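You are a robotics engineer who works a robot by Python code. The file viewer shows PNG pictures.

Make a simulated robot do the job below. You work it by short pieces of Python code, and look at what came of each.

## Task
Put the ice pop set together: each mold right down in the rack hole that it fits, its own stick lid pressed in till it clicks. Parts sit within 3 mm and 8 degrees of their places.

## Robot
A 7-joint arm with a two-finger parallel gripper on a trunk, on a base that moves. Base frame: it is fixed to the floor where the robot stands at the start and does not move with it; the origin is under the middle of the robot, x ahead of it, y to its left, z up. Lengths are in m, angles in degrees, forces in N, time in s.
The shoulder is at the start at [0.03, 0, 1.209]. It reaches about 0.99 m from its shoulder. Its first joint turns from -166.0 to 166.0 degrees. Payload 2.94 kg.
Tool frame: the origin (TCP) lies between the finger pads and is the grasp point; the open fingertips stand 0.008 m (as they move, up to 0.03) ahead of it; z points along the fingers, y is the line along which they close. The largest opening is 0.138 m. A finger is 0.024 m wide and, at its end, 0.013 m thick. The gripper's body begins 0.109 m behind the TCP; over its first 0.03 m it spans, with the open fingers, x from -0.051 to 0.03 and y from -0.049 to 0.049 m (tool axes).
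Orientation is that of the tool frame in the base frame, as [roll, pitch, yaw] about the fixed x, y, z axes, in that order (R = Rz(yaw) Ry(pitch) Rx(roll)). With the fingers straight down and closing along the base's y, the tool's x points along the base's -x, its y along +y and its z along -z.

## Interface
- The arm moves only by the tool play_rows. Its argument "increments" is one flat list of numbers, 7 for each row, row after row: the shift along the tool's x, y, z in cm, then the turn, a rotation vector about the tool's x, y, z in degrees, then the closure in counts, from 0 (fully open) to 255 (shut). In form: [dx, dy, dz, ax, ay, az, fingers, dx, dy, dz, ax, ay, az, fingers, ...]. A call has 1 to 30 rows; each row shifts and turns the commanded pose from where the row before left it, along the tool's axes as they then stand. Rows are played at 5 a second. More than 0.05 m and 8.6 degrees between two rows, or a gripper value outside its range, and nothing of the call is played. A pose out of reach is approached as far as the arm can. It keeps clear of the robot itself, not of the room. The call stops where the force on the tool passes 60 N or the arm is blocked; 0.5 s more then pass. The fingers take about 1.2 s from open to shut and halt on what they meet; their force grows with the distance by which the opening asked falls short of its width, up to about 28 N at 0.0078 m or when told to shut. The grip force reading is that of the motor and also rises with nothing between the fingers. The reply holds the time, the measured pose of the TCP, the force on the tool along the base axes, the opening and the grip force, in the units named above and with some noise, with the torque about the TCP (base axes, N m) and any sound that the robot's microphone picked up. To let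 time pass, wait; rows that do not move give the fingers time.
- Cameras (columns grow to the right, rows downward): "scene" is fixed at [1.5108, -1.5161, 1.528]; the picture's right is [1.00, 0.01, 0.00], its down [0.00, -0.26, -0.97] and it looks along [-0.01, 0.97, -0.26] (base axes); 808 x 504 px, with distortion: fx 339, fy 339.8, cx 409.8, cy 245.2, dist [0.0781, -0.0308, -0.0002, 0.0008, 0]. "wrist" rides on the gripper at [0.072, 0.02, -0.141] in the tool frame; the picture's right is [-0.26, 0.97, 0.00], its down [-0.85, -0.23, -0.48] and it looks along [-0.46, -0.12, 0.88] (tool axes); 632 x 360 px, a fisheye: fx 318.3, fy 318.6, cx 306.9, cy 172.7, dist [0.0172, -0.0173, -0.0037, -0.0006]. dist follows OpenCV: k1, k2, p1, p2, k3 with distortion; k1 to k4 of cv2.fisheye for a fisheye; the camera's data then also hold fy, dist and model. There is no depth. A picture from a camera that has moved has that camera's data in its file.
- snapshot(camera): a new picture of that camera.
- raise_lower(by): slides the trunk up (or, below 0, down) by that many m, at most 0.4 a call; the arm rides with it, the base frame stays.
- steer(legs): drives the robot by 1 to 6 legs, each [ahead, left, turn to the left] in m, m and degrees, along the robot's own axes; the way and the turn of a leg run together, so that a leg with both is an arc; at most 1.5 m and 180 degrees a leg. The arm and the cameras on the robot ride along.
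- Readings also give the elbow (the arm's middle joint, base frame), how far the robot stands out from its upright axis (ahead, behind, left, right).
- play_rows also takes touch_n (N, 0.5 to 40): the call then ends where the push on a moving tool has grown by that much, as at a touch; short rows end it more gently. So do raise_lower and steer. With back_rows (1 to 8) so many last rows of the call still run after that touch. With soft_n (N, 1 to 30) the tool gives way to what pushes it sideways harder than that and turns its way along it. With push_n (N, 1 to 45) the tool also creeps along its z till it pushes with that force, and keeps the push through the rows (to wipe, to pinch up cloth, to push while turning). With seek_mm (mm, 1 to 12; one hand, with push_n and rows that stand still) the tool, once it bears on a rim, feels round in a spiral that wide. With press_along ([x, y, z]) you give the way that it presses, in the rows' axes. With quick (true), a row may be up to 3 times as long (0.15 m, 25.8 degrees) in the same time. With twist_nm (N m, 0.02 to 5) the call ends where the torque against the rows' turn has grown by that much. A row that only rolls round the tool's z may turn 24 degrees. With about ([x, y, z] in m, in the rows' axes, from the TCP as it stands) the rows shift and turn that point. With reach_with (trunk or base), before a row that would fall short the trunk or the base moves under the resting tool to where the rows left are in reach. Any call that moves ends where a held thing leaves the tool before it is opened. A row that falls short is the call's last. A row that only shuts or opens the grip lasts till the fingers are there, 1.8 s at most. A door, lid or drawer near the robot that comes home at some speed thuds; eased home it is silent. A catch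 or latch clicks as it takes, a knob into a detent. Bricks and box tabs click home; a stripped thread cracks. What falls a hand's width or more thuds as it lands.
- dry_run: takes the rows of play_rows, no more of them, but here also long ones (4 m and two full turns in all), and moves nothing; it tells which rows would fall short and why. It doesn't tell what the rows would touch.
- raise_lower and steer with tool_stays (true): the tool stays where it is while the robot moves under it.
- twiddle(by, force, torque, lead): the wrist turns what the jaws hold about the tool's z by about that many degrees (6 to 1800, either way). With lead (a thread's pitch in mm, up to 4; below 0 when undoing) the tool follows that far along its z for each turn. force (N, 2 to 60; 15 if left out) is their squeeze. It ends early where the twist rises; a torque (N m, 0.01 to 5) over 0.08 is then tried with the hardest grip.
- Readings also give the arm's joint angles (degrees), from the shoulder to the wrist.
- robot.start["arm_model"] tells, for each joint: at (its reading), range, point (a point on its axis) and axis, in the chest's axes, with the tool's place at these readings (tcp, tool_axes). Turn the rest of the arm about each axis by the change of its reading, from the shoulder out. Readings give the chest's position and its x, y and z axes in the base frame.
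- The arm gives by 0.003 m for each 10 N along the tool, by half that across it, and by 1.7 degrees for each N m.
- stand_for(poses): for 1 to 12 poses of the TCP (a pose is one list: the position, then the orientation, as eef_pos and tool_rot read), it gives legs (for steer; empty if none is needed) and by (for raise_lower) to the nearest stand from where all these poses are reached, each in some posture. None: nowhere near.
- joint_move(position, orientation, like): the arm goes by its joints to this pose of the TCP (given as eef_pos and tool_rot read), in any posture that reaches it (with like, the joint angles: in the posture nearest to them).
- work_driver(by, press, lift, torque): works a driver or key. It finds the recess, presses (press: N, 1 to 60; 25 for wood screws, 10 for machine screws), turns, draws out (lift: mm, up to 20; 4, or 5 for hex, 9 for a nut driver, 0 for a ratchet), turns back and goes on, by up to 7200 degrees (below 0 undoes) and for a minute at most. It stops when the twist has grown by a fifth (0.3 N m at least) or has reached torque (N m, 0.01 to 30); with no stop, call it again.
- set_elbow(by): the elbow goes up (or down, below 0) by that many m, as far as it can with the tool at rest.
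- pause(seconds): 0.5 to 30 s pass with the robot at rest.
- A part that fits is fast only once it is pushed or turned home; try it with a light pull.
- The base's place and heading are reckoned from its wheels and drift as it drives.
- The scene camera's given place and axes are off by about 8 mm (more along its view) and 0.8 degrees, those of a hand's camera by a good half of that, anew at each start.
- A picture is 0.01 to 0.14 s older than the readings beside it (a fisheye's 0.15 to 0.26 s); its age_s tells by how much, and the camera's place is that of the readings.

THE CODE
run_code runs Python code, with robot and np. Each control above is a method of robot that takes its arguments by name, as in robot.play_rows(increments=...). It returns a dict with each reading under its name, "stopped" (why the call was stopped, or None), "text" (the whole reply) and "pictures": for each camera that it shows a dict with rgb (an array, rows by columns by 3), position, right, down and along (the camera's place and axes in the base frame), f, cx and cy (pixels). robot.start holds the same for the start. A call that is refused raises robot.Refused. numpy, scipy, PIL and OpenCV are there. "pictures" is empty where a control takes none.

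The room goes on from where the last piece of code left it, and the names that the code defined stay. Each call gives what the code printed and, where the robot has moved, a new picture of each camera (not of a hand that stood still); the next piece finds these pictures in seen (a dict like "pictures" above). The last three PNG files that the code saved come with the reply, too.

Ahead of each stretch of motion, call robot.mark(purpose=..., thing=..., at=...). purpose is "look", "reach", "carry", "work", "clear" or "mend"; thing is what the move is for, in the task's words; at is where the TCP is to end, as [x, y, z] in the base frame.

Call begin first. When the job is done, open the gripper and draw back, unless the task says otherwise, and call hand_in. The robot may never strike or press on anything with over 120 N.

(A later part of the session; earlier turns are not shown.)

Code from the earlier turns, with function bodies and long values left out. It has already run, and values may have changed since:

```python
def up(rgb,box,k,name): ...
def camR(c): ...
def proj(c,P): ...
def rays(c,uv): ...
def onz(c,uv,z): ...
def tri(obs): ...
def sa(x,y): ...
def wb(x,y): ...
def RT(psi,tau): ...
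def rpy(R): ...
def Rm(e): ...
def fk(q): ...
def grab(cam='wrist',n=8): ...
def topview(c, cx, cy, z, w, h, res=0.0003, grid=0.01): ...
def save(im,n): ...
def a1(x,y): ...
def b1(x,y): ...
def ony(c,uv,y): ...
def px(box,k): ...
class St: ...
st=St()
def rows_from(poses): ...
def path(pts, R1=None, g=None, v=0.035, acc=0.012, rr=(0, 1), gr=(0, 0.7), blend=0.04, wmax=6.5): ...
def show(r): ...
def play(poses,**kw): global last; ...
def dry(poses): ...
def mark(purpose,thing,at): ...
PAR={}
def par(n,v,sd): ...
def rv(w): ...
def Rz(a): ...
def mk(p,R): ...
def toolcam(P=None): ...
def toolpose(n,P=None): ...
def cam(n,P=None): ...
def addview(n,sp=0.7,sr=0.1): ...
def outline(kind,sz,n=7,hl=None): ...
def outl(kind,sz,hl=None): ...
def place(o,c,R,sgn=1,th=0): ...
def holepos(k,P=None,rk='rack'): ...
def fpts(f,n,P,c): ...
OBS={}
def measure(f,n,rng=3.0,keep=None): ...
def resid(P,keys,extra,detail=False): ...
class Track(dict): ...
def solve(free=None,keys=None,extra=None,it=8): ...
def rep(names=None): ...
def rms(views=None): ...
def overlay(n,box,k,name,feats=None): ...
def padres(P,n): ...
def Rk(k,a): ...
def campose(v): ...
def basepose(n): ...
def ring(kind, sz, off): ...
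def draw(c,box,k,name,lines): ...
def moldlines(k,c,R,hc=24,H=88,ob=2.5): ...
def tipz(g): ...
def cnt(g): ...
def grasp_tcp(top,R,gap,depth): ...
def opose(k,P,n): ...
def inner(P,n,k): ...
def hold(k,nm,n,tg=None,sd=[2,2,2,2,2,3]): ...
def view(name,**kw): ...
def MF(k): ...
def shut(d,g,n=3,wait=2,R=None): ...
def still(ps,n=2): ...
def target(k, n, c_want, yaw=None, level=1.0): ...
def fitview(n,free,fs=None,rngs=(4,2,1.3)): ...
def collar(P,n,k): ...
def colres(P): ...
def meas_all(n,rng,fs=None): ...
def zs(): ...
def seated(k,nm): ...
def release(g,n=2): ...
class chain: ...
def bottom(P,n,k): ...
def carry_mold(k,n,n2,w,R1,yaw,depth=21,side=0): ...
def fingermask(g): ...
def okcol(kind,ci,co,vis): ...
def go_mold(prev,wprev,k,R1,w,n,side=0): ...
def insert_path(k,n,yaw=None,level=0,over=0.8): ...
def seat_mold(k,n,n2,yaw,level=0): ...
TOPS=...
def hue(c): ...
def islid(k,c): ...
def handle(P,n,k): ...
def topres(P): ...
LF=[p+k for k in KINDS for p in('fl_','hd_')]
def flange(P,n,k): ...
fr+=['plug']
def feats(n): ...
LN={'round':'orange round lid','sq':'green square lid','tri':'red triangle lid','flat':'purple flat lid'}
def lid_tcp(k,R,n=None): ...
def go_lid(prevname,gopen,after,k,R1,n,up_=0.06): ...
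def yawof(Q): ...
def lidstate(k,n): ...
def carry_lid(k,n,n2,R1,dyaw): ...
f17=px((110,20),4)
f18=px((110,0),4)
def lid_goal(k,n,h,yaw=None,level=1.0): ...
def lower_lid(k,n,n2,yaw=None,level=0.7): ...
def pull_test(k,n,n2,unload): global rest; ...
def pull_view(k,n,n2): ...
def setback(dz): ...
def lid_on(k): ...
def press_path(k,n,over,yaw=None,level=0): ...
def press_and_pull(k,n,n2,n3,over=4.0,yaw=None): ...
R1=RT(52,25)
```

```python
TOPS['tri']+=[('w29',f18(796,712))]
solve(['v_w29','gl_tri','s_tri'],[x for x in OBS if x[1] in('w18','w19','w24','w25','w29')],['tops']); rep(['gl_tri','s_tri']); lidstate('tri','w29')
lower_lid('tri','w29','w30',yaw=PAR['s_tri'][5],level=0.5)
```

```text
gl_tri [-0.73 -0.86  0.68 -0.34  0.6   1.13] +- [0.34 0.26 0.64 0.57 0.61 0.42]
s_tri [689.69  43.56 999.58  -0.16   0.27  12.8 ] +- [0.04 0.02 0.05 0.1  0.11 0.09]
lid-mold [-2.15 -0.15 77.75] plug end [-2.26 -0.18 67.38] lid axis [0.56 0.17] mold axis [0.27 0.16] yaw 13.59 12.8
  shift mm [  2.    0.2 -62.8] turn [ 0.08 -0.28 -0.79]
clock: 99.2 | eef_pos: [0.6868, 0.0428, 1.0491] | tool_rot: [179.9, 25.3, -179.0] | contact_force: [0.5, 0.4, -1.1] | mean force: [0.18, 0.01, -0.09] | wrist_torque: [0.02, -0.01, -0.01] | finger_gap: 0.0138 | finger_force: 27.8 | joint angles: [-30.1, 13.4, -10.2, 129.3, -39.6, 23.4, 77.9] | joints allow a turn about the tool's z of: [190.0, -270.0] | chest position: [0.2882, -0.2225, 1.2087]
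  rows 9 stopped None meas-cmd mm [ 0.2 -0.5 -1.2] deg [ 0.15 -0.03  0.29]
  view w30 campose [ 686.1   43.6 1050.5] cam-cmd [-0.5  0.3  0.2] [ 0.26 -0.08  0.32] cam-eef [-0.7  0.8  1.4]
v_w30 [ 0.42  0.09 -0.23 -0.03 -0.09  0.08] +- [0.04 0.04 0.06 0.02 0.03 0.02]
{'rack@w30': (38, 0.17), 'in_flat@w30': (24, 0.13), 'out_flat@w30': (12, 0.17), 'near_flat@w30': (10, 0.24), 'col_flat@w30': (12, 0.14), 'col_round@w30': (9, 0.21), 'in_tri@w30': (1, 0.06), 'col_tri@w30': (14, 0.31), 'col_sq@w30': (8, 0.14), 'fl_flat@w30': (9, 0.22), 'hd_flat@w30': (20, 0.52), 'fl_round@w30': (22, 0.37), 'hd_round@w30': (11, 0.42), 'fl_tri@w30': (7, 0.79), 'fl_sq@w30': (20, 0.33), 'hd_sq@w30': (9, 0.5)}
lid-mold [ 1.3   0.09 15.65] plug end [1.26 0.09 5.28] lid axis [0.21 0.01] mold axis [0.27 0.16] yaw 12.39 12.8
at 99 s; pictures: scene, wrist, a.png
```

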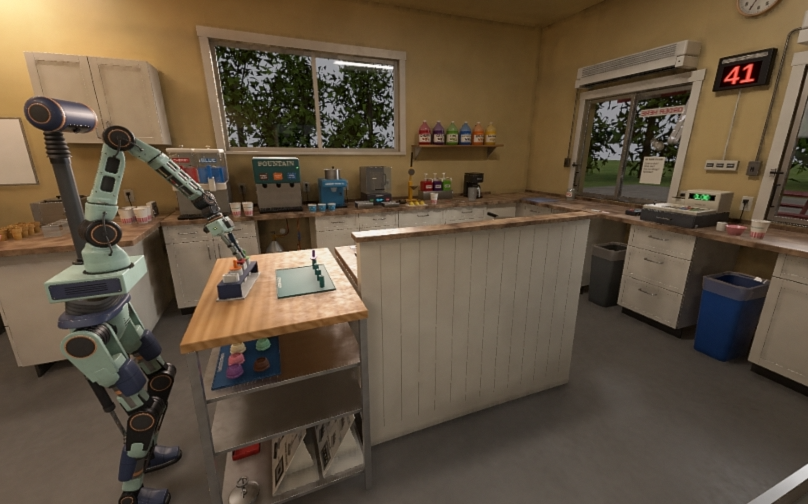

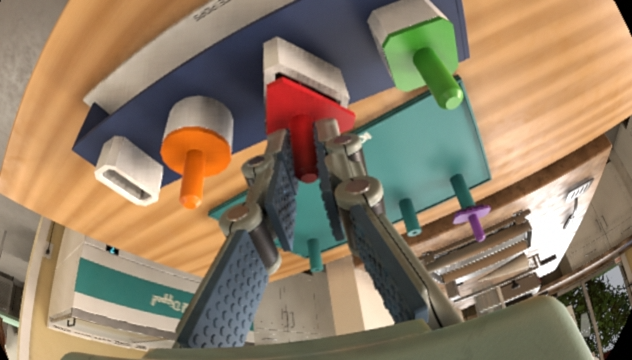

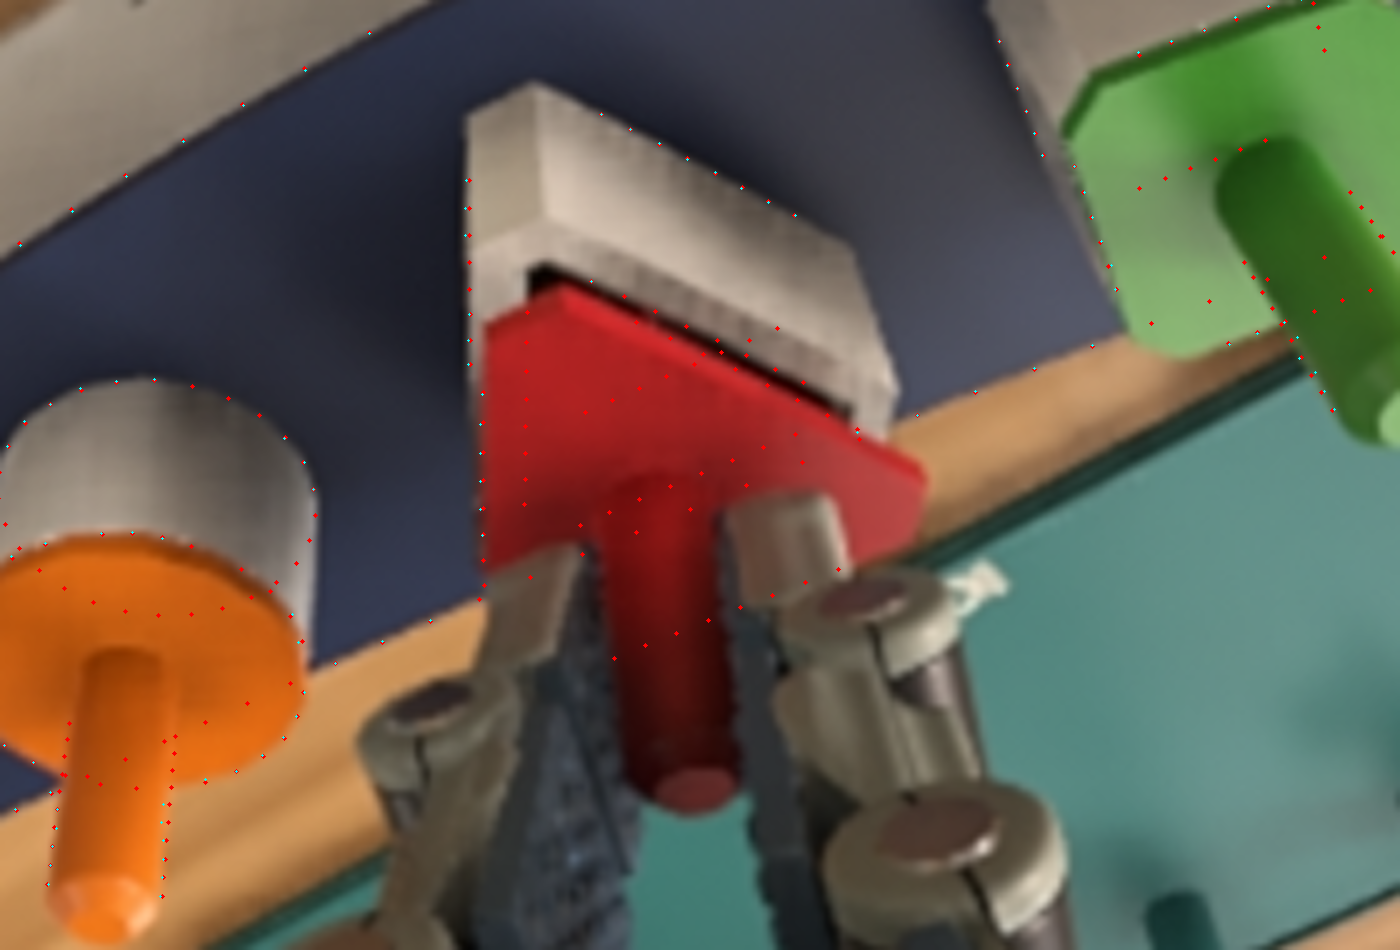

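```python
OBS.pop(('fl_tri','w30')); solve(['v_w29','v_w30','gl_tri'],[x for x in OBS if x[1] in('w29','w30')],['tops']); lidstate('tri','w30')
press_and_pull('tri','w30','w31','w32',over=4.2)
```

```text
lid-mold [ 1.52  0.32 15.6 ] plug end [1.51 0.38 5.23] lid axis [ 0.07 -0.34] mold axis [0.27 0.16] yaw 13.1 12.8
  shift mm [ -1.5  -0.3 -11.6] turn [0. 0. 0.]
clock: 101.6 | eef_pos: [0.6839, 0.0447, 1.0378] | tool_rot: [179.8, 25.6, -179.4] | contact_force: [-0.5, -0.3, 11.7] | mean force: [0.12, -1.14, 11.58] | wrist_torque: [-0.06, -0.02, 0.04] | finger_gap: 0.0138 | finger_force: 27.6 | joint angles: [-31.8, 15.0, -11.5, 129.7, -42.1, 21.9, 81.8] | joints allow a turn about the tool's z of: [190.0, -270.0] | chest position: [0.2876, -0.2219, 1.2086]
  rows 11 stopped None meas-cmd mm [-1.3  1.6  3.2] deg [ 0.17 -0.31 -0.16]
  view w31 campose [ 683.8   44.  1040.6] cam-cmd [-1.4  0.9  6. ] [ 0.12 -0.34 -0.15] cam-eef [-0.1 -0.7  2.8]
v_w31 [ 0.74  0.23 -0.19  0.1  -0.02  0.06] +- [0.04 0.04 0.05 0.02 0.03 0.02]
{'rack@w31': (34, 0.15), 'in_flat@w31': (24, 0.16), 'out_flat@w31': (12, 0.13), 'near_flat@w31': (9, 0.41), 'col_flat@w31': (12, 0.14), 'col_round@w31': (9, 0.32), 'col_tri@w31': (16, 0.55), 'col_sq@w31': (10, 0.21), 'fl_flat@w31': (9, 0.37), 'hd_flat@w31': (19, 0.66), 'fl_round@w31': (23, 0.52), 'hd_round@w31': (10, 0.32), 'fl_tri@w31': (12, 0.42), 'fl_sq@w31': (16, 0.23), 'hd_sq@w31': (12, 0.38)}
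lid-mold [-0.25  0.84  5.7 ] plug end [-0.23  0.91 -4.67] lid axis [-0.15 -0.4 ] mold axis [0.27 0.16] yaw 12.7 12.8
at 102 s; pictures: scene, wrist, b.png
```

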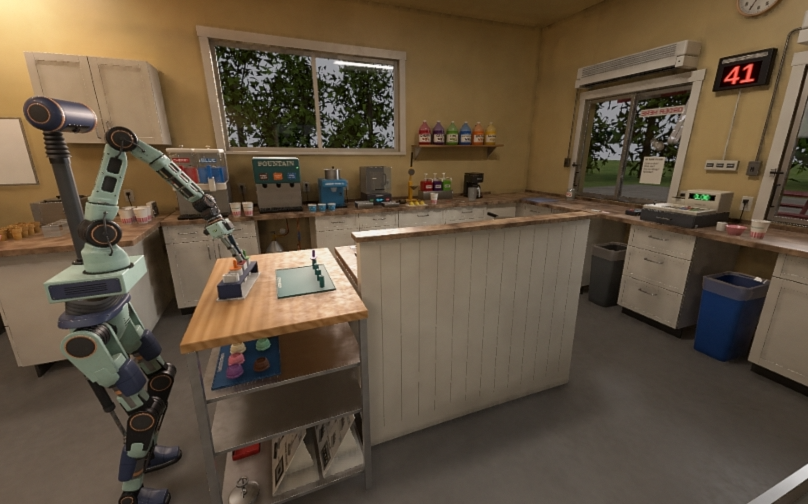

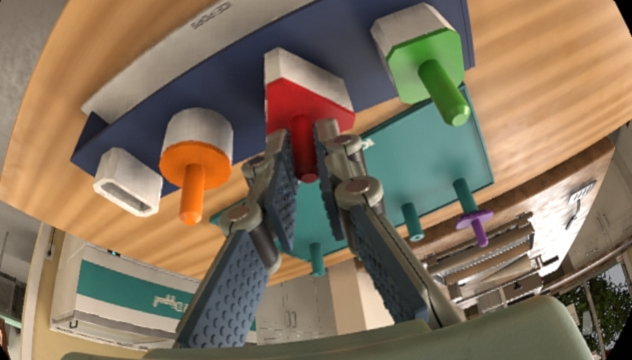

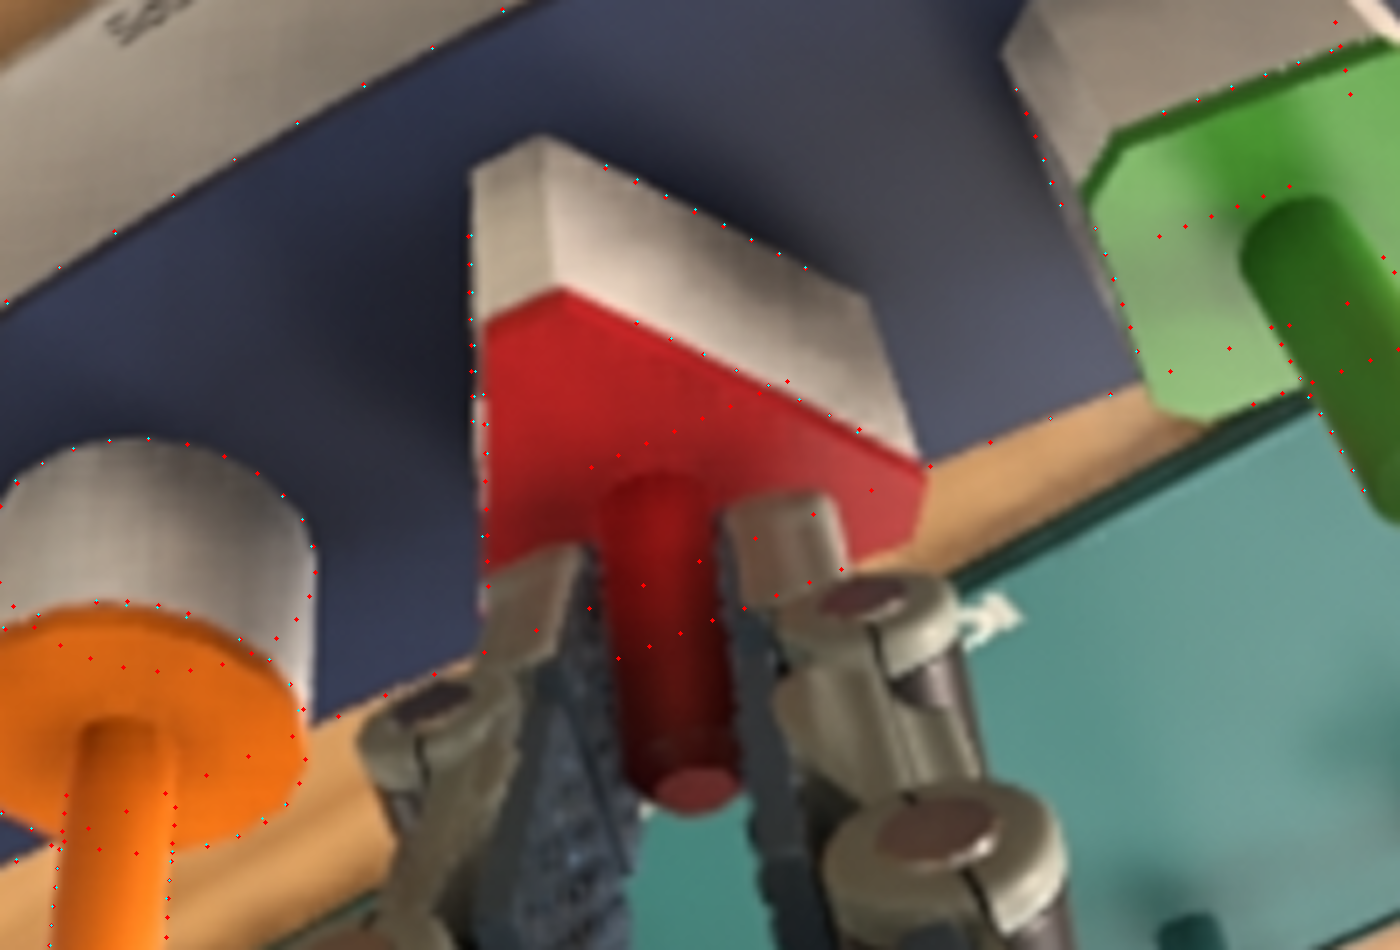

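```python
g=st.p+[0,0,0.0042]
r=play(still([(st.p+[0,-0.0003,-z],st.R.copy(),st.g) for z in(0.0015,0.003)],2),touch_n=20)
view('w32',sync=0); fitview('w32',[]); lidstate('tri','w32')
if r.get('heard') and 'snap' in r['heard'] and not r['stopped']:
    play(still([(g+[0,-0.0003,0.001],st.R.copy(),st.g),(g+[0,-0.0003,0.005],st.R.copy(),st.g)],2)); pull_view('tri','w32','w33')
```

```text
clock: 102.6 | eef_pos: [0.6855, 0.0416, 1.0374] | tool_rot: [179.8, 25.6, -179.5] | contact_force: [0.2, -2.5, 16.1] | mean force: [-0.44, -1.81, 16.37] | wrist_torque: [-0.08, 0.02, 0.04] | finger_gap: 0.0138 | finger_force: 28.0 | joint angles: [-32.0, 15.2, -11.7, 129.8, -42.4, 21.7, 82.2] | joints allow a turn about the tool's z of: [190.0, -270.0] | chest position: [0.2873, -0.2222, 1.2086] | heard: snap
  rows 4 stopped None meas-cmd mm [ 0.3 -1.2  5.8] deg [ 0.17 -0.31 -0.26]
  view w32 campose [ 684.2   43.3 1039.8] cam-cmd [-1.   0.5  8.2] [ 0.21 -0.47 -0.28] cam-eef [-1.3  1.7  2.4]
v_w32 [ 0.29  0.6  -0.32  0.03  0.04  0.16] +- [0.04 0.04 0.05 0.02 0.03 0.02]
{'rack@w32': (35, 0.18), 'in_flat@w32': (24, 0.11), 'out_flat@w32': (12, 0.16), 'near_flat@w32': (10, 0.19), 'col_flat@w32': (12, 0.1), 'col_round@w32': (11, 0.31), 'col_tri@w32': (16, 0.57), 'col_sq@w32': (10, 0.31), 'fl_flat@w32': (8, 0.3), 'hd_flat@w32': (19, 0.54), 'fl_round@w32': (24, 0.54), 'hd_round@w32': (9, 0.36), 'fl_tri@w32': (10, 0.37), 'fl_sq@w32': (17, 0.28), 'hd_sq@w32': (12, 0.6)}
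lid-mold [-0.3   0.61  4.81] plug end [-0.27  0.68 -5.55] lid axis [-0.21 -0.43] mold axis [0.27 0.16] yaw 12.68 12.8
clock: 103.5 | eef_pos: [0.6856, 0.0431, 1.0421] | tool_rot: [179.9, 25.4, -179.3] | contact_force: [0.5, -0.4, -1.0] | mean force: [0.26, 0.28, -0.78] | wrist_torque: [-0.02, -0.02, 0.01] | finger_gap: 0.0138 | finger_force: 28.4 | joint angles: [-31.2, 14.3, -11.0, 129.7, -41.0, 22.6, 80.3] | joints allow a turn about the tool's z of: [190.0, -270.0] | chest position: [0.2891, -0.221, 1.2103]
  rows 4 stopped None meas-cmd mm [ 0.4  0.3 -1.7] deg [ 0.07 -0.11 -0.11]
  view w33 campose [ 684.4   42.2 1043.7] cam-cmd [-0.8 -0.6 -0.2] [ 0.02 -0.13 -0.24] cam-eef [-1.2 -0.9  1.6]
v_w33 [ 0.02  1.04 -0.13  0.12 -0.02  0.15] +- [0.04 0.04 0.05 0.02 0.03 0.02]
p_triw33 [ 689.64   43.13 1003.07   -0.31    0.4    12.11] +- [0.91 0.35 1.72 0.47 0.48 0.32]
{'rack@w33': (35, 0.16), 'in_flat@w33': (24, 0.16), 'out_flat@w33': (12, 0.14), 'near_flat@w33': (9, 0.31), 'col_flat@w33': (12, 0.1), 'col_round@w33': (9, 0.22), 'col_tri@w33': (15, 0.17), 'col_sq@w33': (9, 0.63), 'fl_flat@w33': (10, 0.27), 'hd_flat@w33': (18, 0.55), 'fl_round@w33': (22, 0.45), 'hd_round@w33': (9, 0.56), 'fl_tri@w33': (12, 0.37), 'fl_sq@w33': (19, 0.24), 'hd_sq@w33': (10, 0.32)}
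lid-mold [-0.54  0.25  5.32] plug end [-0.55  0.31 -5.04] lid axis [ 0.06 -0.31] mold axis [0.4  0.31] yaw 12.71 12.11
lid rose [-0.28 -0.78  4.  ] mold rose [-0.05 -0.42  3.49]
at 104 s; pictures: scene, wrist, a.png
```

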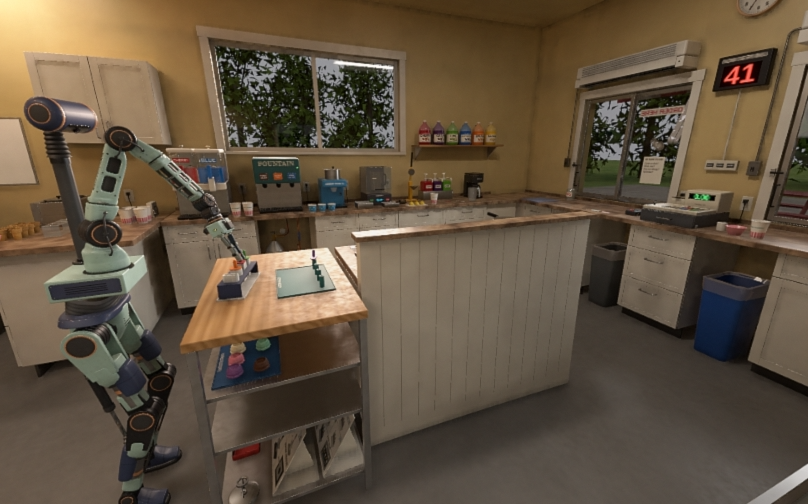

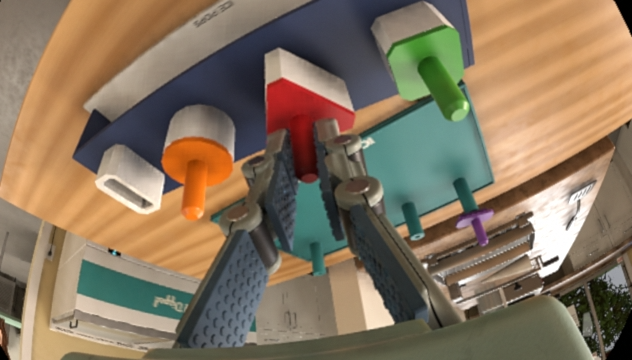

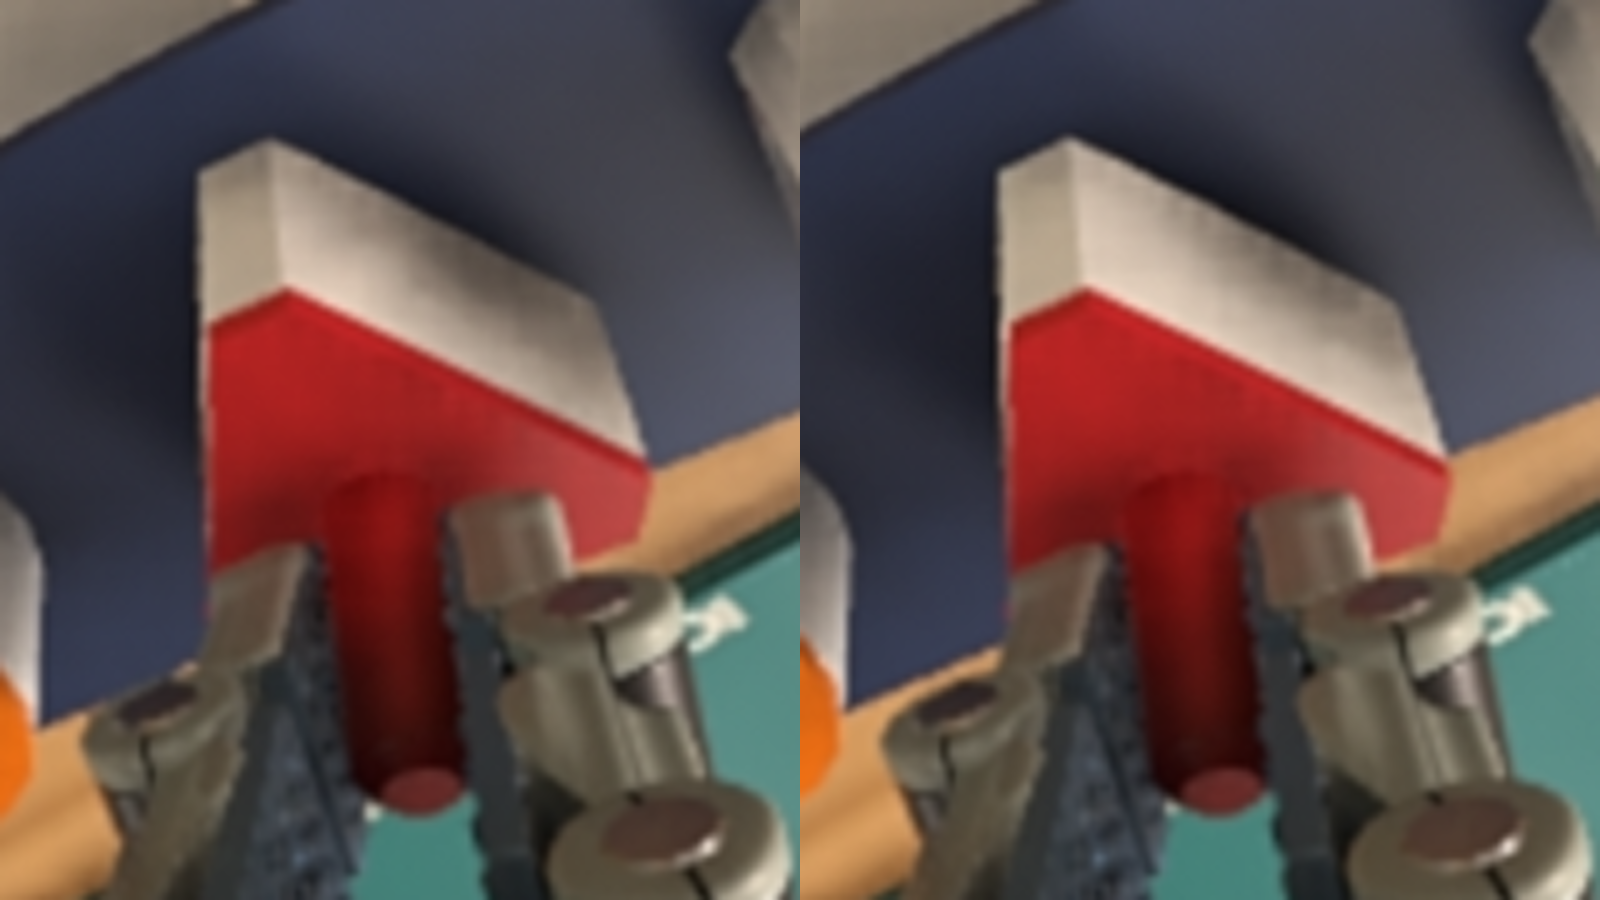

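```python
R1=RT(60,28); R2=RT(-15,28); tg=lid_tcp('flat',R1); m=opose('flat',PAR,None)[0]/1000
ok=dry([(st.p+[0,0,.06],st.R,0),(tg+[0,0,.06],R1,0),(tg,R1,0),(tg+[0,0,.1],R1,0),(m+[0,0,.13],R2,0),(m+[0,0,.03],R2,0)])
if ok:
    setback(4.9)
    go_lid(LN['tri'],34,lambda: lid_on('tri'),'flat',R1,'w34')
```

```text
dry: 6 every row is in reach
clock: 104.2 | eef_pos: [0.6852, 0.043, 1.0384] | tool_rot: [179.9, 25.5, -179.4] | contact_force: [0.2, 0.7, 0.0] | wrist_torque: [-0.01, -0.02, 0.02] | finger_gap: 0.0138 | finger_force: 27.5 | joint angles: [-31.6, 14.9, -11.4, 129.9, -41.8, 21.9, 81.4] | joints allow a turn about the tool's z of: [190.0, -270.0] | chest position: [0.2889, -0.2212, 1.2104]
  rows 3 stopped None meas-cmd mm [-0.   0.2 -0.5] deg [ 0.07 -0.21 -0.21]
dry: 24 every row is in reach
clock: 105.0 | eef_pos: [0.6853, 0.043, 1.0371] | tool_rot: [179.9, 25.5, -179.4] | contact_force: [0.2, 0.0, -0.3] | mean force: [-0.18, 0.1, 0.27] | wrist_torque: [0.0, 0.01, 0.03] | finger_gap: 0.0344 | finger_force: 0.0 | joint angles: [-31.7, 15.0, -11.6, 129.9, -42.0, 21.8, 81.6] | joints allow a turn about the tool's z of: [190.0, -270.0] | chest position: [0.289, -0.2211, 1.2104]
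  rows 1 stopped None meas-cmd mm [ 0.1  0.2 -1.8] deg [ 0.07 -0.21 -0.21]
clock: 109.7 | eef_pos: [0.9778, 0.2244, 1.0085] | tool_rot: [-179.8, 28.1, -120.0] | contact_force: [-0.5, 0.0, -0.3] | mean force: [-0.01, -0.26, 0.06] | wrist_torque: [0.01, 0.02, 0.0] | finger_gap: 0.0344 | finger_force: 0.1 | joint angles: [6.0, 66.8, 29.3, 45.7, -15.1, 46.8, -27.4] | joints allow a turn about the tool's z of: [220.0, -160.0] | chest position: [0.289, -0.2211, 1.2107]
  rows 23 stopped None meas-cmd mm [ 0.3 -1.1 -0.6] deg [-0.   -0.2  -0.09]
  view w34 campose [ 977.9  225.7 1008.5] cam-cmd [ 0.4  0.2 -0.6] [-0.   -0.06 -0.12] cam-eef [ 0.1  1.3 -0. ]
v_w34 [ 1.27 -0.39  0.69  0.   -0.04 -0.01] +- [0.17 0.19 0.26 0.09 0.09 0.1 ]
{'fl_flat@w34': (15, 0.11), 'hd_flat@w34': (7, 0.52)}
v_w34 [ 1.27 -0.47  0.7   0.02 -0.03 -0.01] +- [0.18 0.2  0.27 0.09 0.1  0.1 ]
fl [5.83 4.32] +- [0.02 0.03]
hr [7.21] +- [0.02]
hl [37.91] +- [0.11]
b_lid [0.15] +- [0.03]
b_hd [-0.43] +- [0.03]
l_flat [980.79 230.95 973.38   0.28  -0.56  87.7 ] +- [0.06 0.06 0.07 0.12 0.15 0.21]
l_round [1051.44   65.77  973.64   -0.12   -0.04    0.  ] +- [ 0.11  0.04  0.1   0.1   0.17 10.  ]
l_tri [1016.27  148.22  973.34    0.14   -0.49   63.09] +- [0.06 0.05 0.07 0.09 0.14 0.15]
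l_sq [1088.03  -17.02  972.77    0.02    0.55   -6.75] +- [0.09 0.03 0.08 0.08 0.19 0.27]
plug [10.26] +- [0.05]
[-0.0017  0.0003 -0.0003] [-0.0143  0.0922  0.1216]
at 110 s; pictures: scene, wrist, a.png
```

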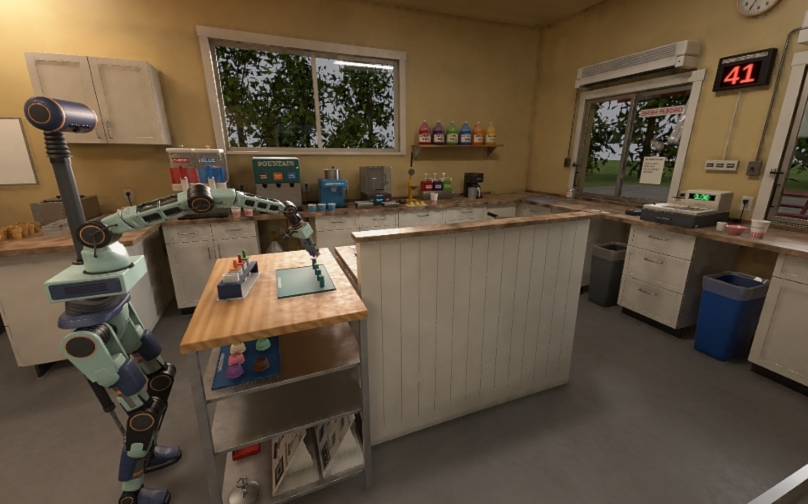

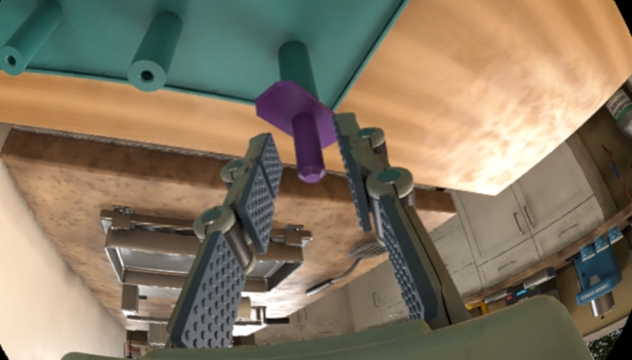

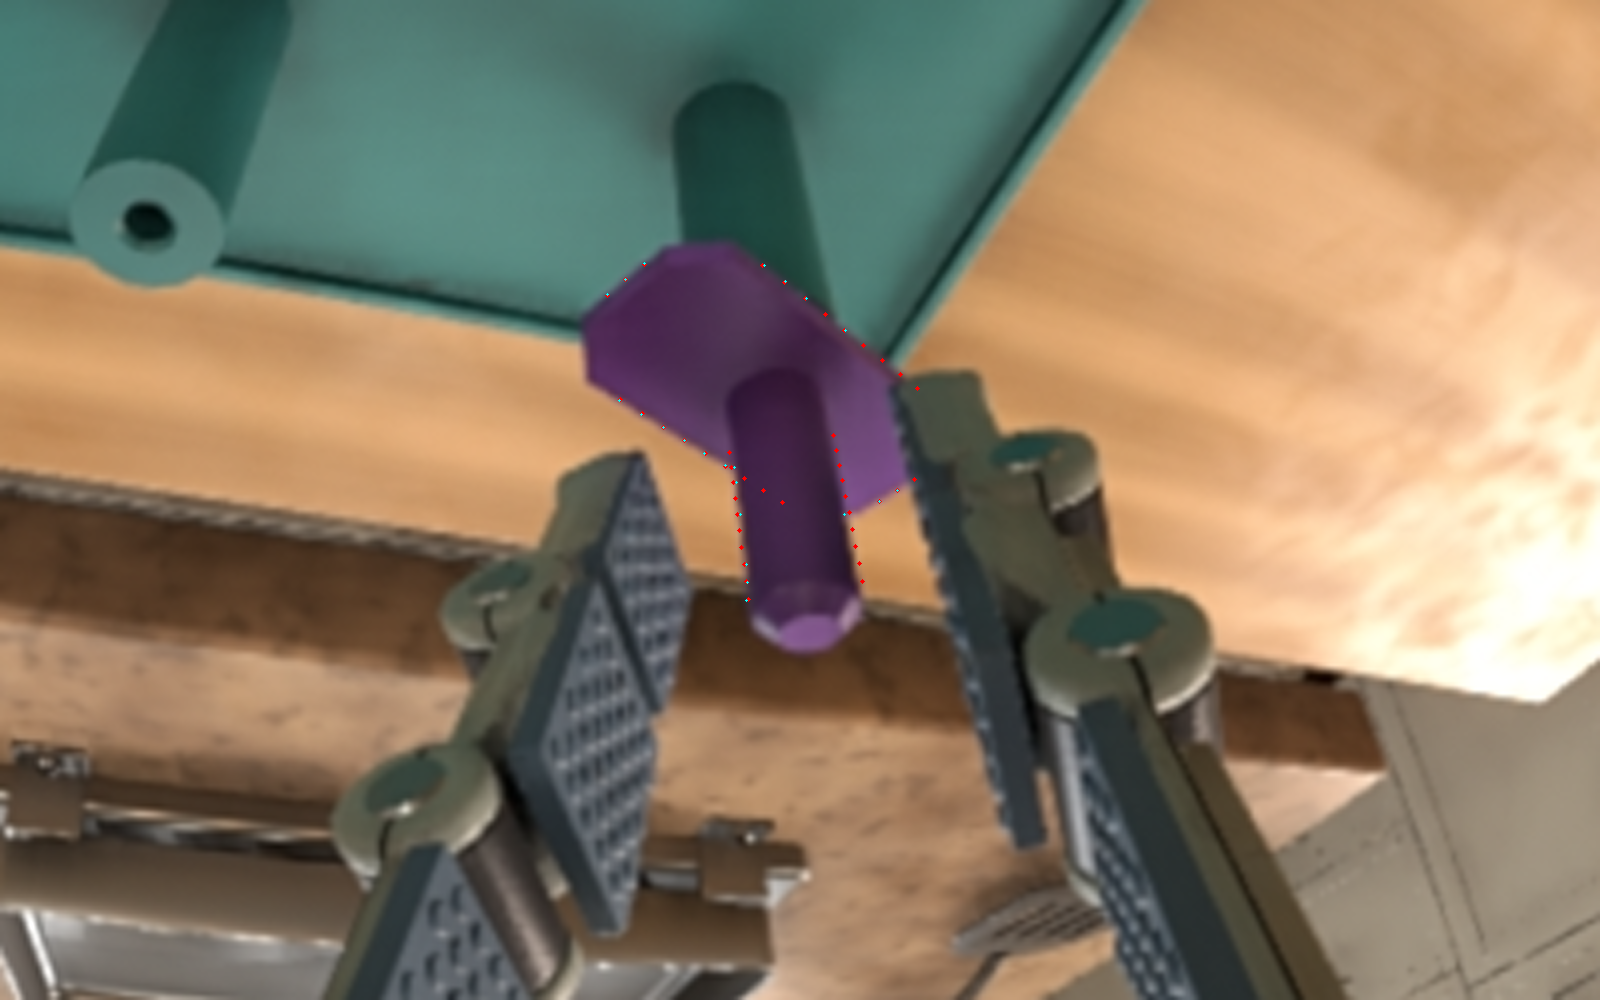

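```python
TOPS['flat']+=[('w34',f17(810,632))]
solve(['v_w34']+fr,[x for x in OBS if x[0] in LF],['tops','lidz']); rep(['v_w34','l_flat'])
print(lid_tcp('flat',R1,'w34')-toolpose('w34')[0])
carry_lid('flat','w34','w35',R1,PAR['s_flat'][5]-PAR['l_flat'][5])
```

```text
v_w34 [ 1.33 -0.37  0.54  0.02 -0.04 -0.01] +- [0.17 0.19 0.26 0.09 0.09 0.1 ]
l_flat [980.74 230.92 973.43   0.14  -0.34  87.62] +- [0.05 0.05 0.06 0.11 0.13 0.21]
[-0.0017  0.0002 -0.0001]
clock: 110.8 | eef_pos: [0.9765, 0.2262, 1.0076] | tool_rot: [-179.9, 28.0, -120.1] | contact_force: [-0.8, -0.1, 0.1] | mean force: [-0.06, 0.12, -0.07] | wrist_torque: [0.01, -0.02, 0.0] | finger_gap: 0.0139 | finger_force: 27.4 | joint angles: [6.2, 66.4, 29.2, 46.8, -15.2, 46.1, -27.2] | joints allow a turn about the tool's z of: [220.0, -160.0] | chest position: [0.289, -0.2211, 1.2107]
  rows 3 stopped None meas-cmd mm [ 0.5  0.4 -1.1] deg [-0.04 -0.05 -0.09]
dry: 27 every row is in reach
clock: 116.3 | eef_pos: [0.7187, -0.1092, 1.1113] | tool_rot: [179.8, 28.1, 165.0] | contact_force: [0.0, -0.6, -0.2] | mean force: [0.36, -0.44, -0.63] | wrist_torque: [0.01, -0.03, 0.01] | finger_gap: 0.0139 | finger_force: 28.4 | joint angles: [-9.3, -0.3, -7.3, 134.2, -38.3, 29.6, 71.7] | joints allow a turn about the tool's z of: [100.0, -240.0] | chest position: [0.2891, -0.2211, 1.2107]
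  rows 27 stopped None meas-cmd mm [ 1.2 -2.6 -1.8] deg [ 0.17 -0.14  0.12]
  view w35 campose [ 717.8 -107.8 1112.6] cam-cmd [ 0.3 -1.2 -0.5] [0.07 0.01 0.04] cam-eef [-0.9  1.4  1.3]
v_w35 [-0.46  1.5   0.51 -0.01 -0.06  0.09] +- [0.2  0.15 0.26 0.07 0.08 0.08]
gl_flat [ 0.26  0.39  0.56 -0.23 -0.07  0.66] +- [0.38 0.41 0.65 0.94 0.75 0.73]
{'rack@w35': (19, 0.1), 'in_flat@w35': (22, 0.22), 'out_flat@w35': (11, 0.11), 'near_flat@w35': (9, 0.08), 'col_flat@w35': (10, 0.08), 'fl_flat@w35': (12, 0.08), 'fl_round@w35': (5, 0.79)}
lid-mold [ 0.32  0.27 78.55] plug end [ 0.33  0.22 68.3 ] lid axis [-0.04  0.29] mold axis [ 0.06 -0.06] yaw 13.51 12.65
at 116 s; pictures: scene, wrist, a.png
```

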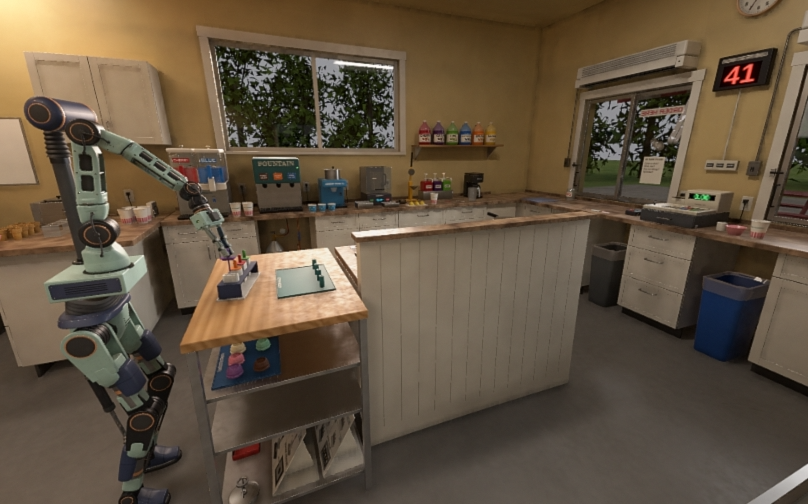

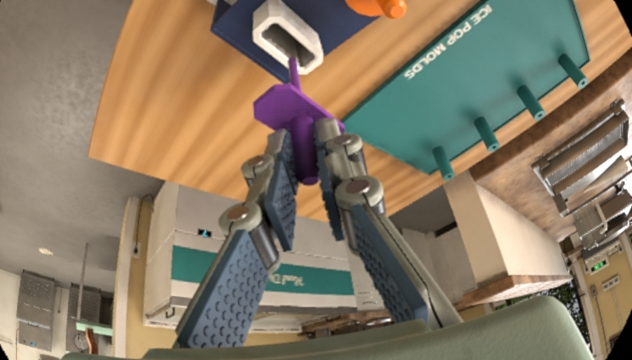

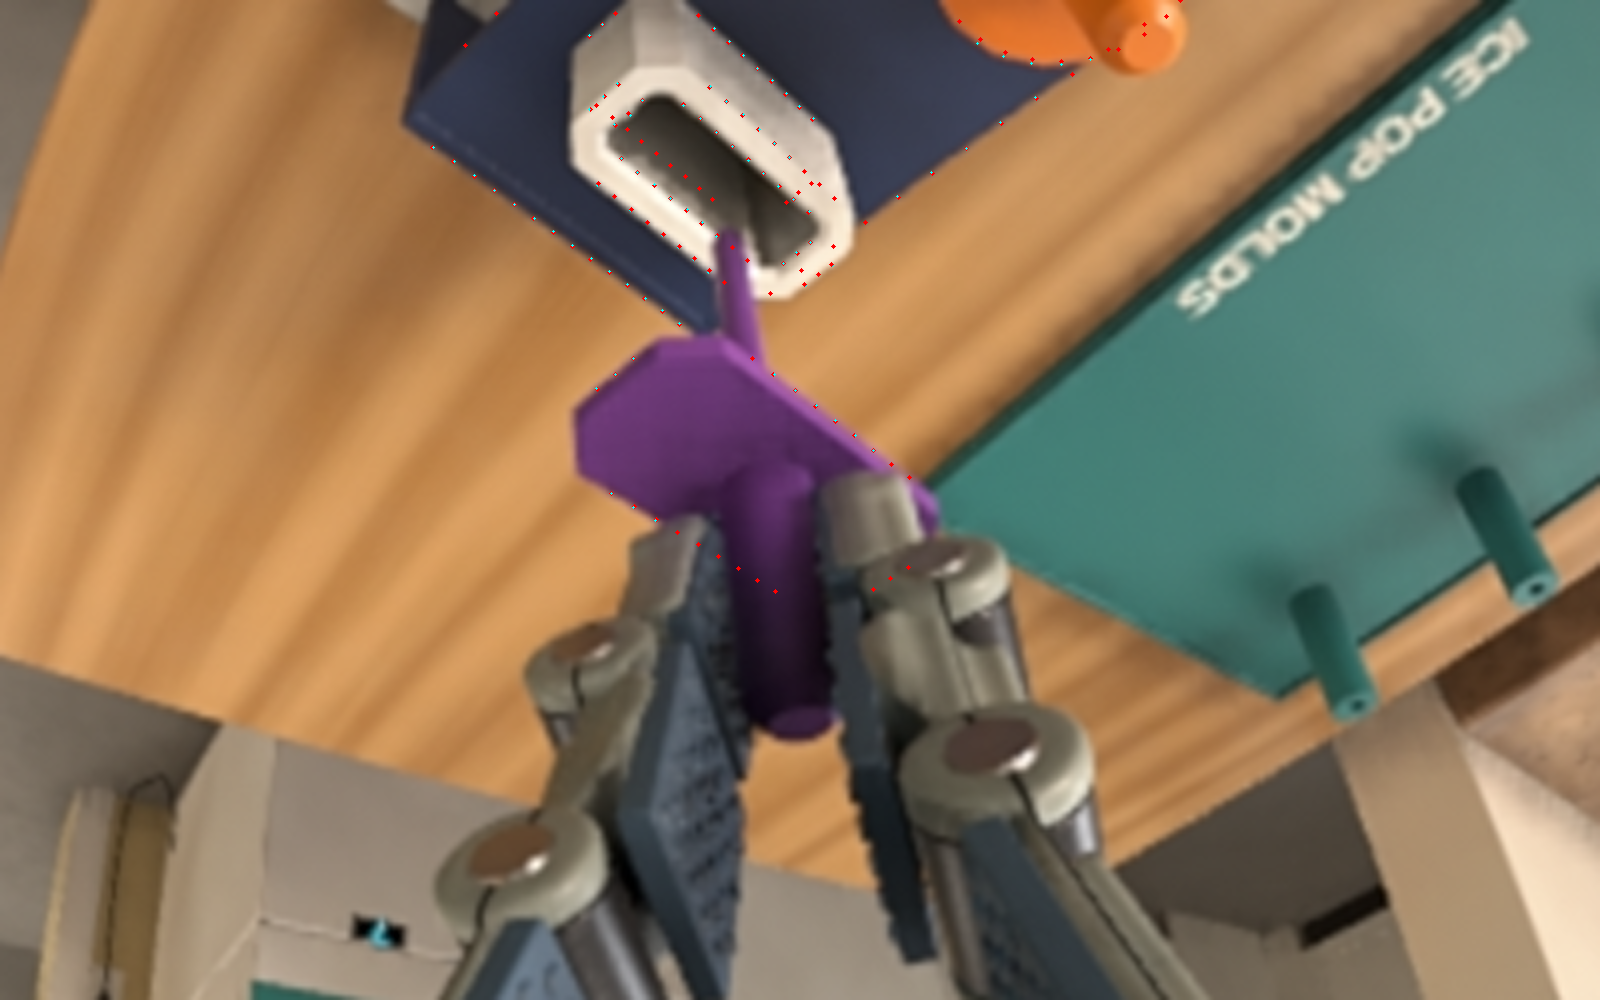

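```python
TOPS['flat']+=[('w35',f18(801,722))]
solve(['v_w35','gl_flat'],[x for x in OBS if x[1] in('w35',)],['tops']); rep(['gl_flat']); lidstate('flat','w35')
lower_lid('flat','w35','w36',yaw=PAR['s_flat'][5],level=0.3)
```

```text
gl_flat [ 0.03  0.12  0.97 -0.41  0.39  0.55] +- [0.27 0.28 0.46 0.74 0.42 0.61]
lid-mold [-0.    0.42 78.96] plug end [-0.05  0.44 68.71] lid axis [ 0.26 -0.11] mold axis [ 0.06 -0.06] yaw 13.4 12.65
  shift mm [ -0.   -0.3 -64. ] turn [-0.03 -0.08 -0.74]
clock: 118.2 | eef_pos: [0.7169, -0.1074, 1.0481] | tool_rot: [179.8, 28.2, 164.1] | contact_force: [-0.1, 0.2, -0.3] | mean force: [0.2, -0.11, -0.26] | wrist_torque: [0.02, 0.0, 0.01] | finger_gap: 0.0139 | finger_force: 28.2 | joint angles: [-11.5, 8.6, -9.3, 137.9, -55.5, 20.8, 92.6] | joints allow a turn about the tool's z of: [80.0, -270.0] | chest position: [0.289, -0.2211, 1.2107]
  rows 9 stopped None meas-cmd mm [-0.7  0.1 -0.8] deg [ 0.14 -0.16 -0.06]
  view w36 campose [ 715.8 -106.3 1048.8] cam-cmd [-1.8  1.2 -0.1] [ 0.19  0.03 -0.11] cam-eef [-1.1  1.1  0.7]
v_w36 [ 0.66  1.7   0.98 -0.23  0.08  0.05] +- [0.11 0.06 0.11 0.05 0.07 0.06]
{'rack@w36': (18, 0.15), 'in_flat@w36': (3, 0.46), 'col_flat@w36': (12, 0.13), 'col_round@w36': (2, 0.32), 'fl_flat@w36': (11, 0.15), 'fl_round@w36': (17, 0.5), 'hd_round@w36': (6, 0.07), 'hd_tri@w36': (1, 0.8)}
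lid-mold [-0.9   1.85 15.57] plug end [-0.98  1.85  5.32] lid axis [0.43 0.04] mold axis [ 0.06 -0.06] yaw 12.23 12.65
at 118 s; pictures: scene, wrist, a.png
```

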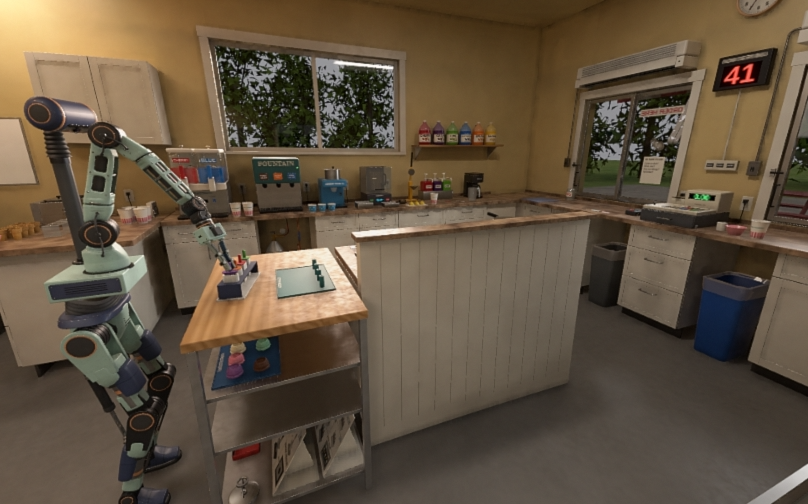

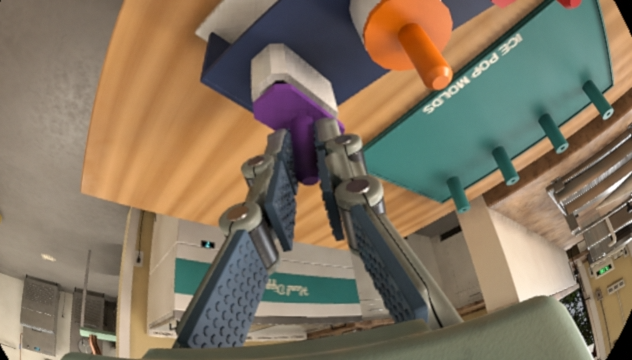

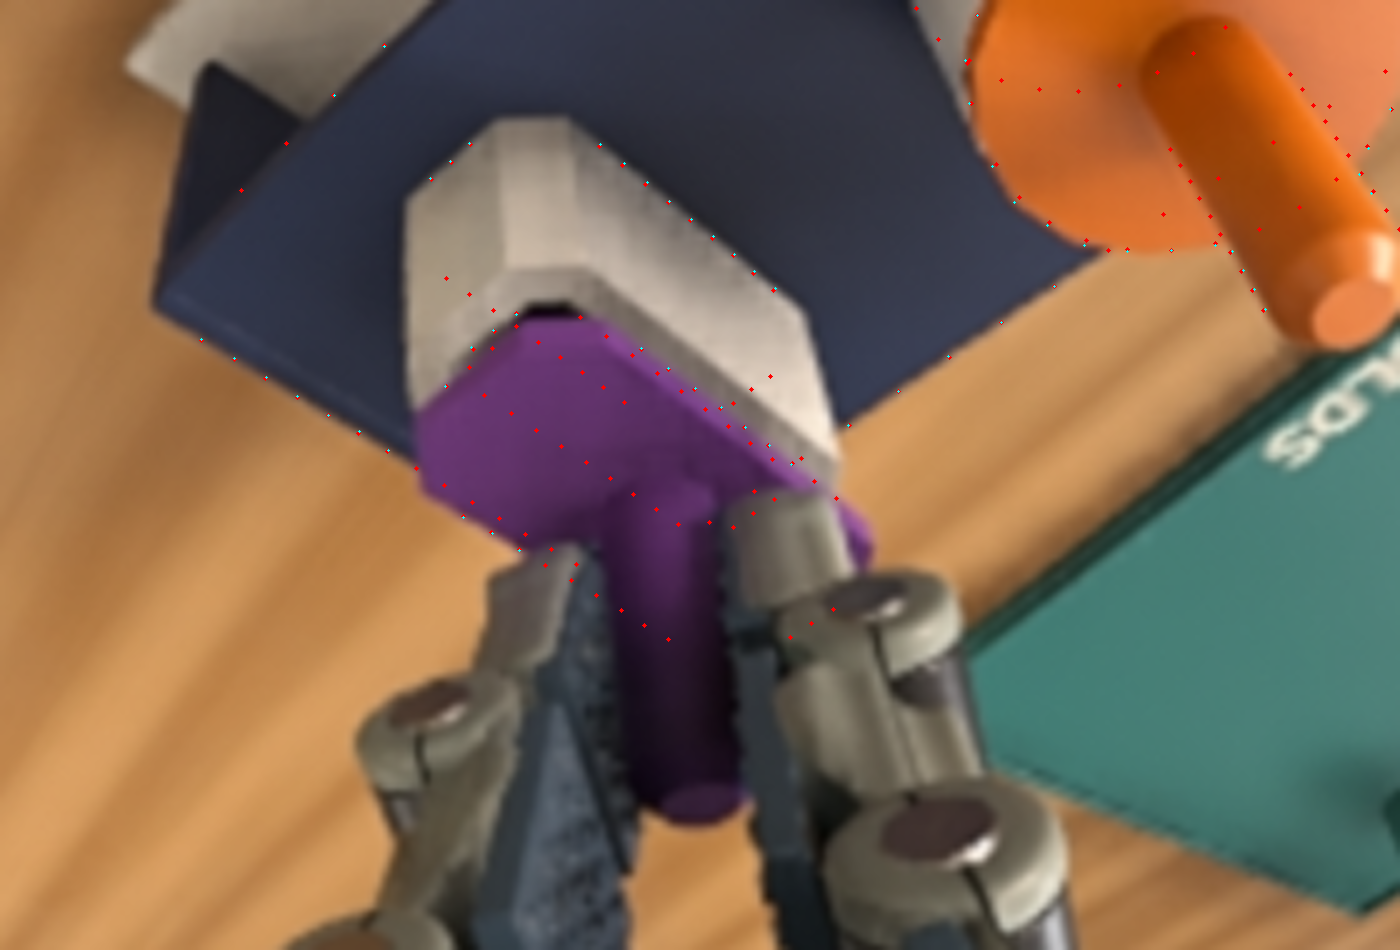

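```python
press_and_pull('flat','w36','w37','w38',over=5.5)
```

```text
shift mm [  0.9  -1.9 -11.6] turn [0. 0. 0.]
clock: 120.8 | eef_pos: [0.7186, -0.109, 1.0361] | tool_rot: [179.9, 28.5, 164.2] | contact_force: [-1.4, 0.6, 19.7] | mean force: [-2.36, 0.04, 20.5] | wrist_torque: [-0.03, 0.0, -0.01] | finger_gap: 0.0139 | finger_force: 27.7 | joint angles: [-12.8, 10.7, -11.0, 138.2, -61.0, 18.8, 98.3] | joints allow a turn about the tool's z of: [200.0, -280.0] | chest position: [0.2868, -0.2215, 1.2095] | heard: snap
  rows 12 stopped None meas-cmd mm [0.3 0.1 4.3] deg [-0.08 -0.43  0.03]
  view w37 campose [ 718.4 -106.7 1037.8] cam-cmd [0.1 2.4 6.1] [ 0.13 -0.43 -0.1 ] cam-eef [-0.2  2.3  1.7]
v_w37 [-0.74  0.72  0.9  -0.23  0.21 -0.14] +- [0.11 0.05 0.09 0.04 0.07 0.06]
{'rack@w37': (20, 0.19), 'col_flat@w37': (12, 0.52), 'col_round@w37': (2, 0.35), 'fl_flat@w37': (12, 0.3), 'fl_round@w37': (17, 0.38), 'hd_round@w37': (7, 0.16), 'fl_tri@w37': (1, 0.08), 'hd_tri@w37': (3, 0.43)}
lid-mold [0.48 0.49 4.59] plug end [ 0.46  0.48 -5.66] lid axis [0.1  0.04] mold axis [ 0.06 -0.06] yaw 12.02 12.65
clock: 121.7 | eef_pos: [0.7186, -0.109, 1.0411] | tool_rot: [179.7, 28.1, 164.0] | contact_force: [0.6, 1.9, -1.4] | mean force: [-0.54, 1.84, -1.12] | wrist_torque: [0.13, 0.07, 0.04] | finger_gap: 0.0139 | finger_force: 27.7 | joint angles: [-11.7, 9.7, -10.3, 138.2, -57.9, 19.2, 94.8] | joints allow a turn about the tool's z of: [200.0, -270.0] | chest position: [0.2896, -0.2214, 1.2086]
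  rows 4 stopped None meas-cmd mm [ 0.6  0.  -1.2] deg [ 0.2  -0.1  -0.08]
  view w38 campose [ 718.5 -107.5 1041.6] cam-cmd [ 0.5  1.5 -0.7] [0.29 0.03 0.  ] cam-eef [-0.1  1.5  0.5]
v_w38 [-1.14  0.91  0.06 -0.1   0.2  -0.01] +- [0.12 0.06 0.11 0.05 0.07 0.07]
p_flatw38 [ 723.45 -108.42 1002.16    0.04    0.06   12.7 ] +- [0.85 0.48 1.53 0.49 0.49 0.4 ]
{'rack@w38': (19, 0.15), 'col_flat@w38': (12, 0.07), 'col_round@w38': (2, 0.38), 'fl_flat@w38': (11, 0.38), 'fl_round@w38': (18, 0.55), 'hd_round@w38': (5, 0.15), 'hd_tri@w38': (1, 0.94), 'fl_tri@w38': (1, 0.44)}
lid-mold [-0.08  0.14  4.85] plug end [-0.18  0.18 -5.4 ] lid axis [ 0.55 -0.25] mold axis [ 0.06 -0.04] yaw 12.24 12.7
lid rose [-0.6  -0.44  2.88] mold rose [-0.04 -0.09  2.62]
at 122 s; pictures: scene, wrist, b.png, a.png
```

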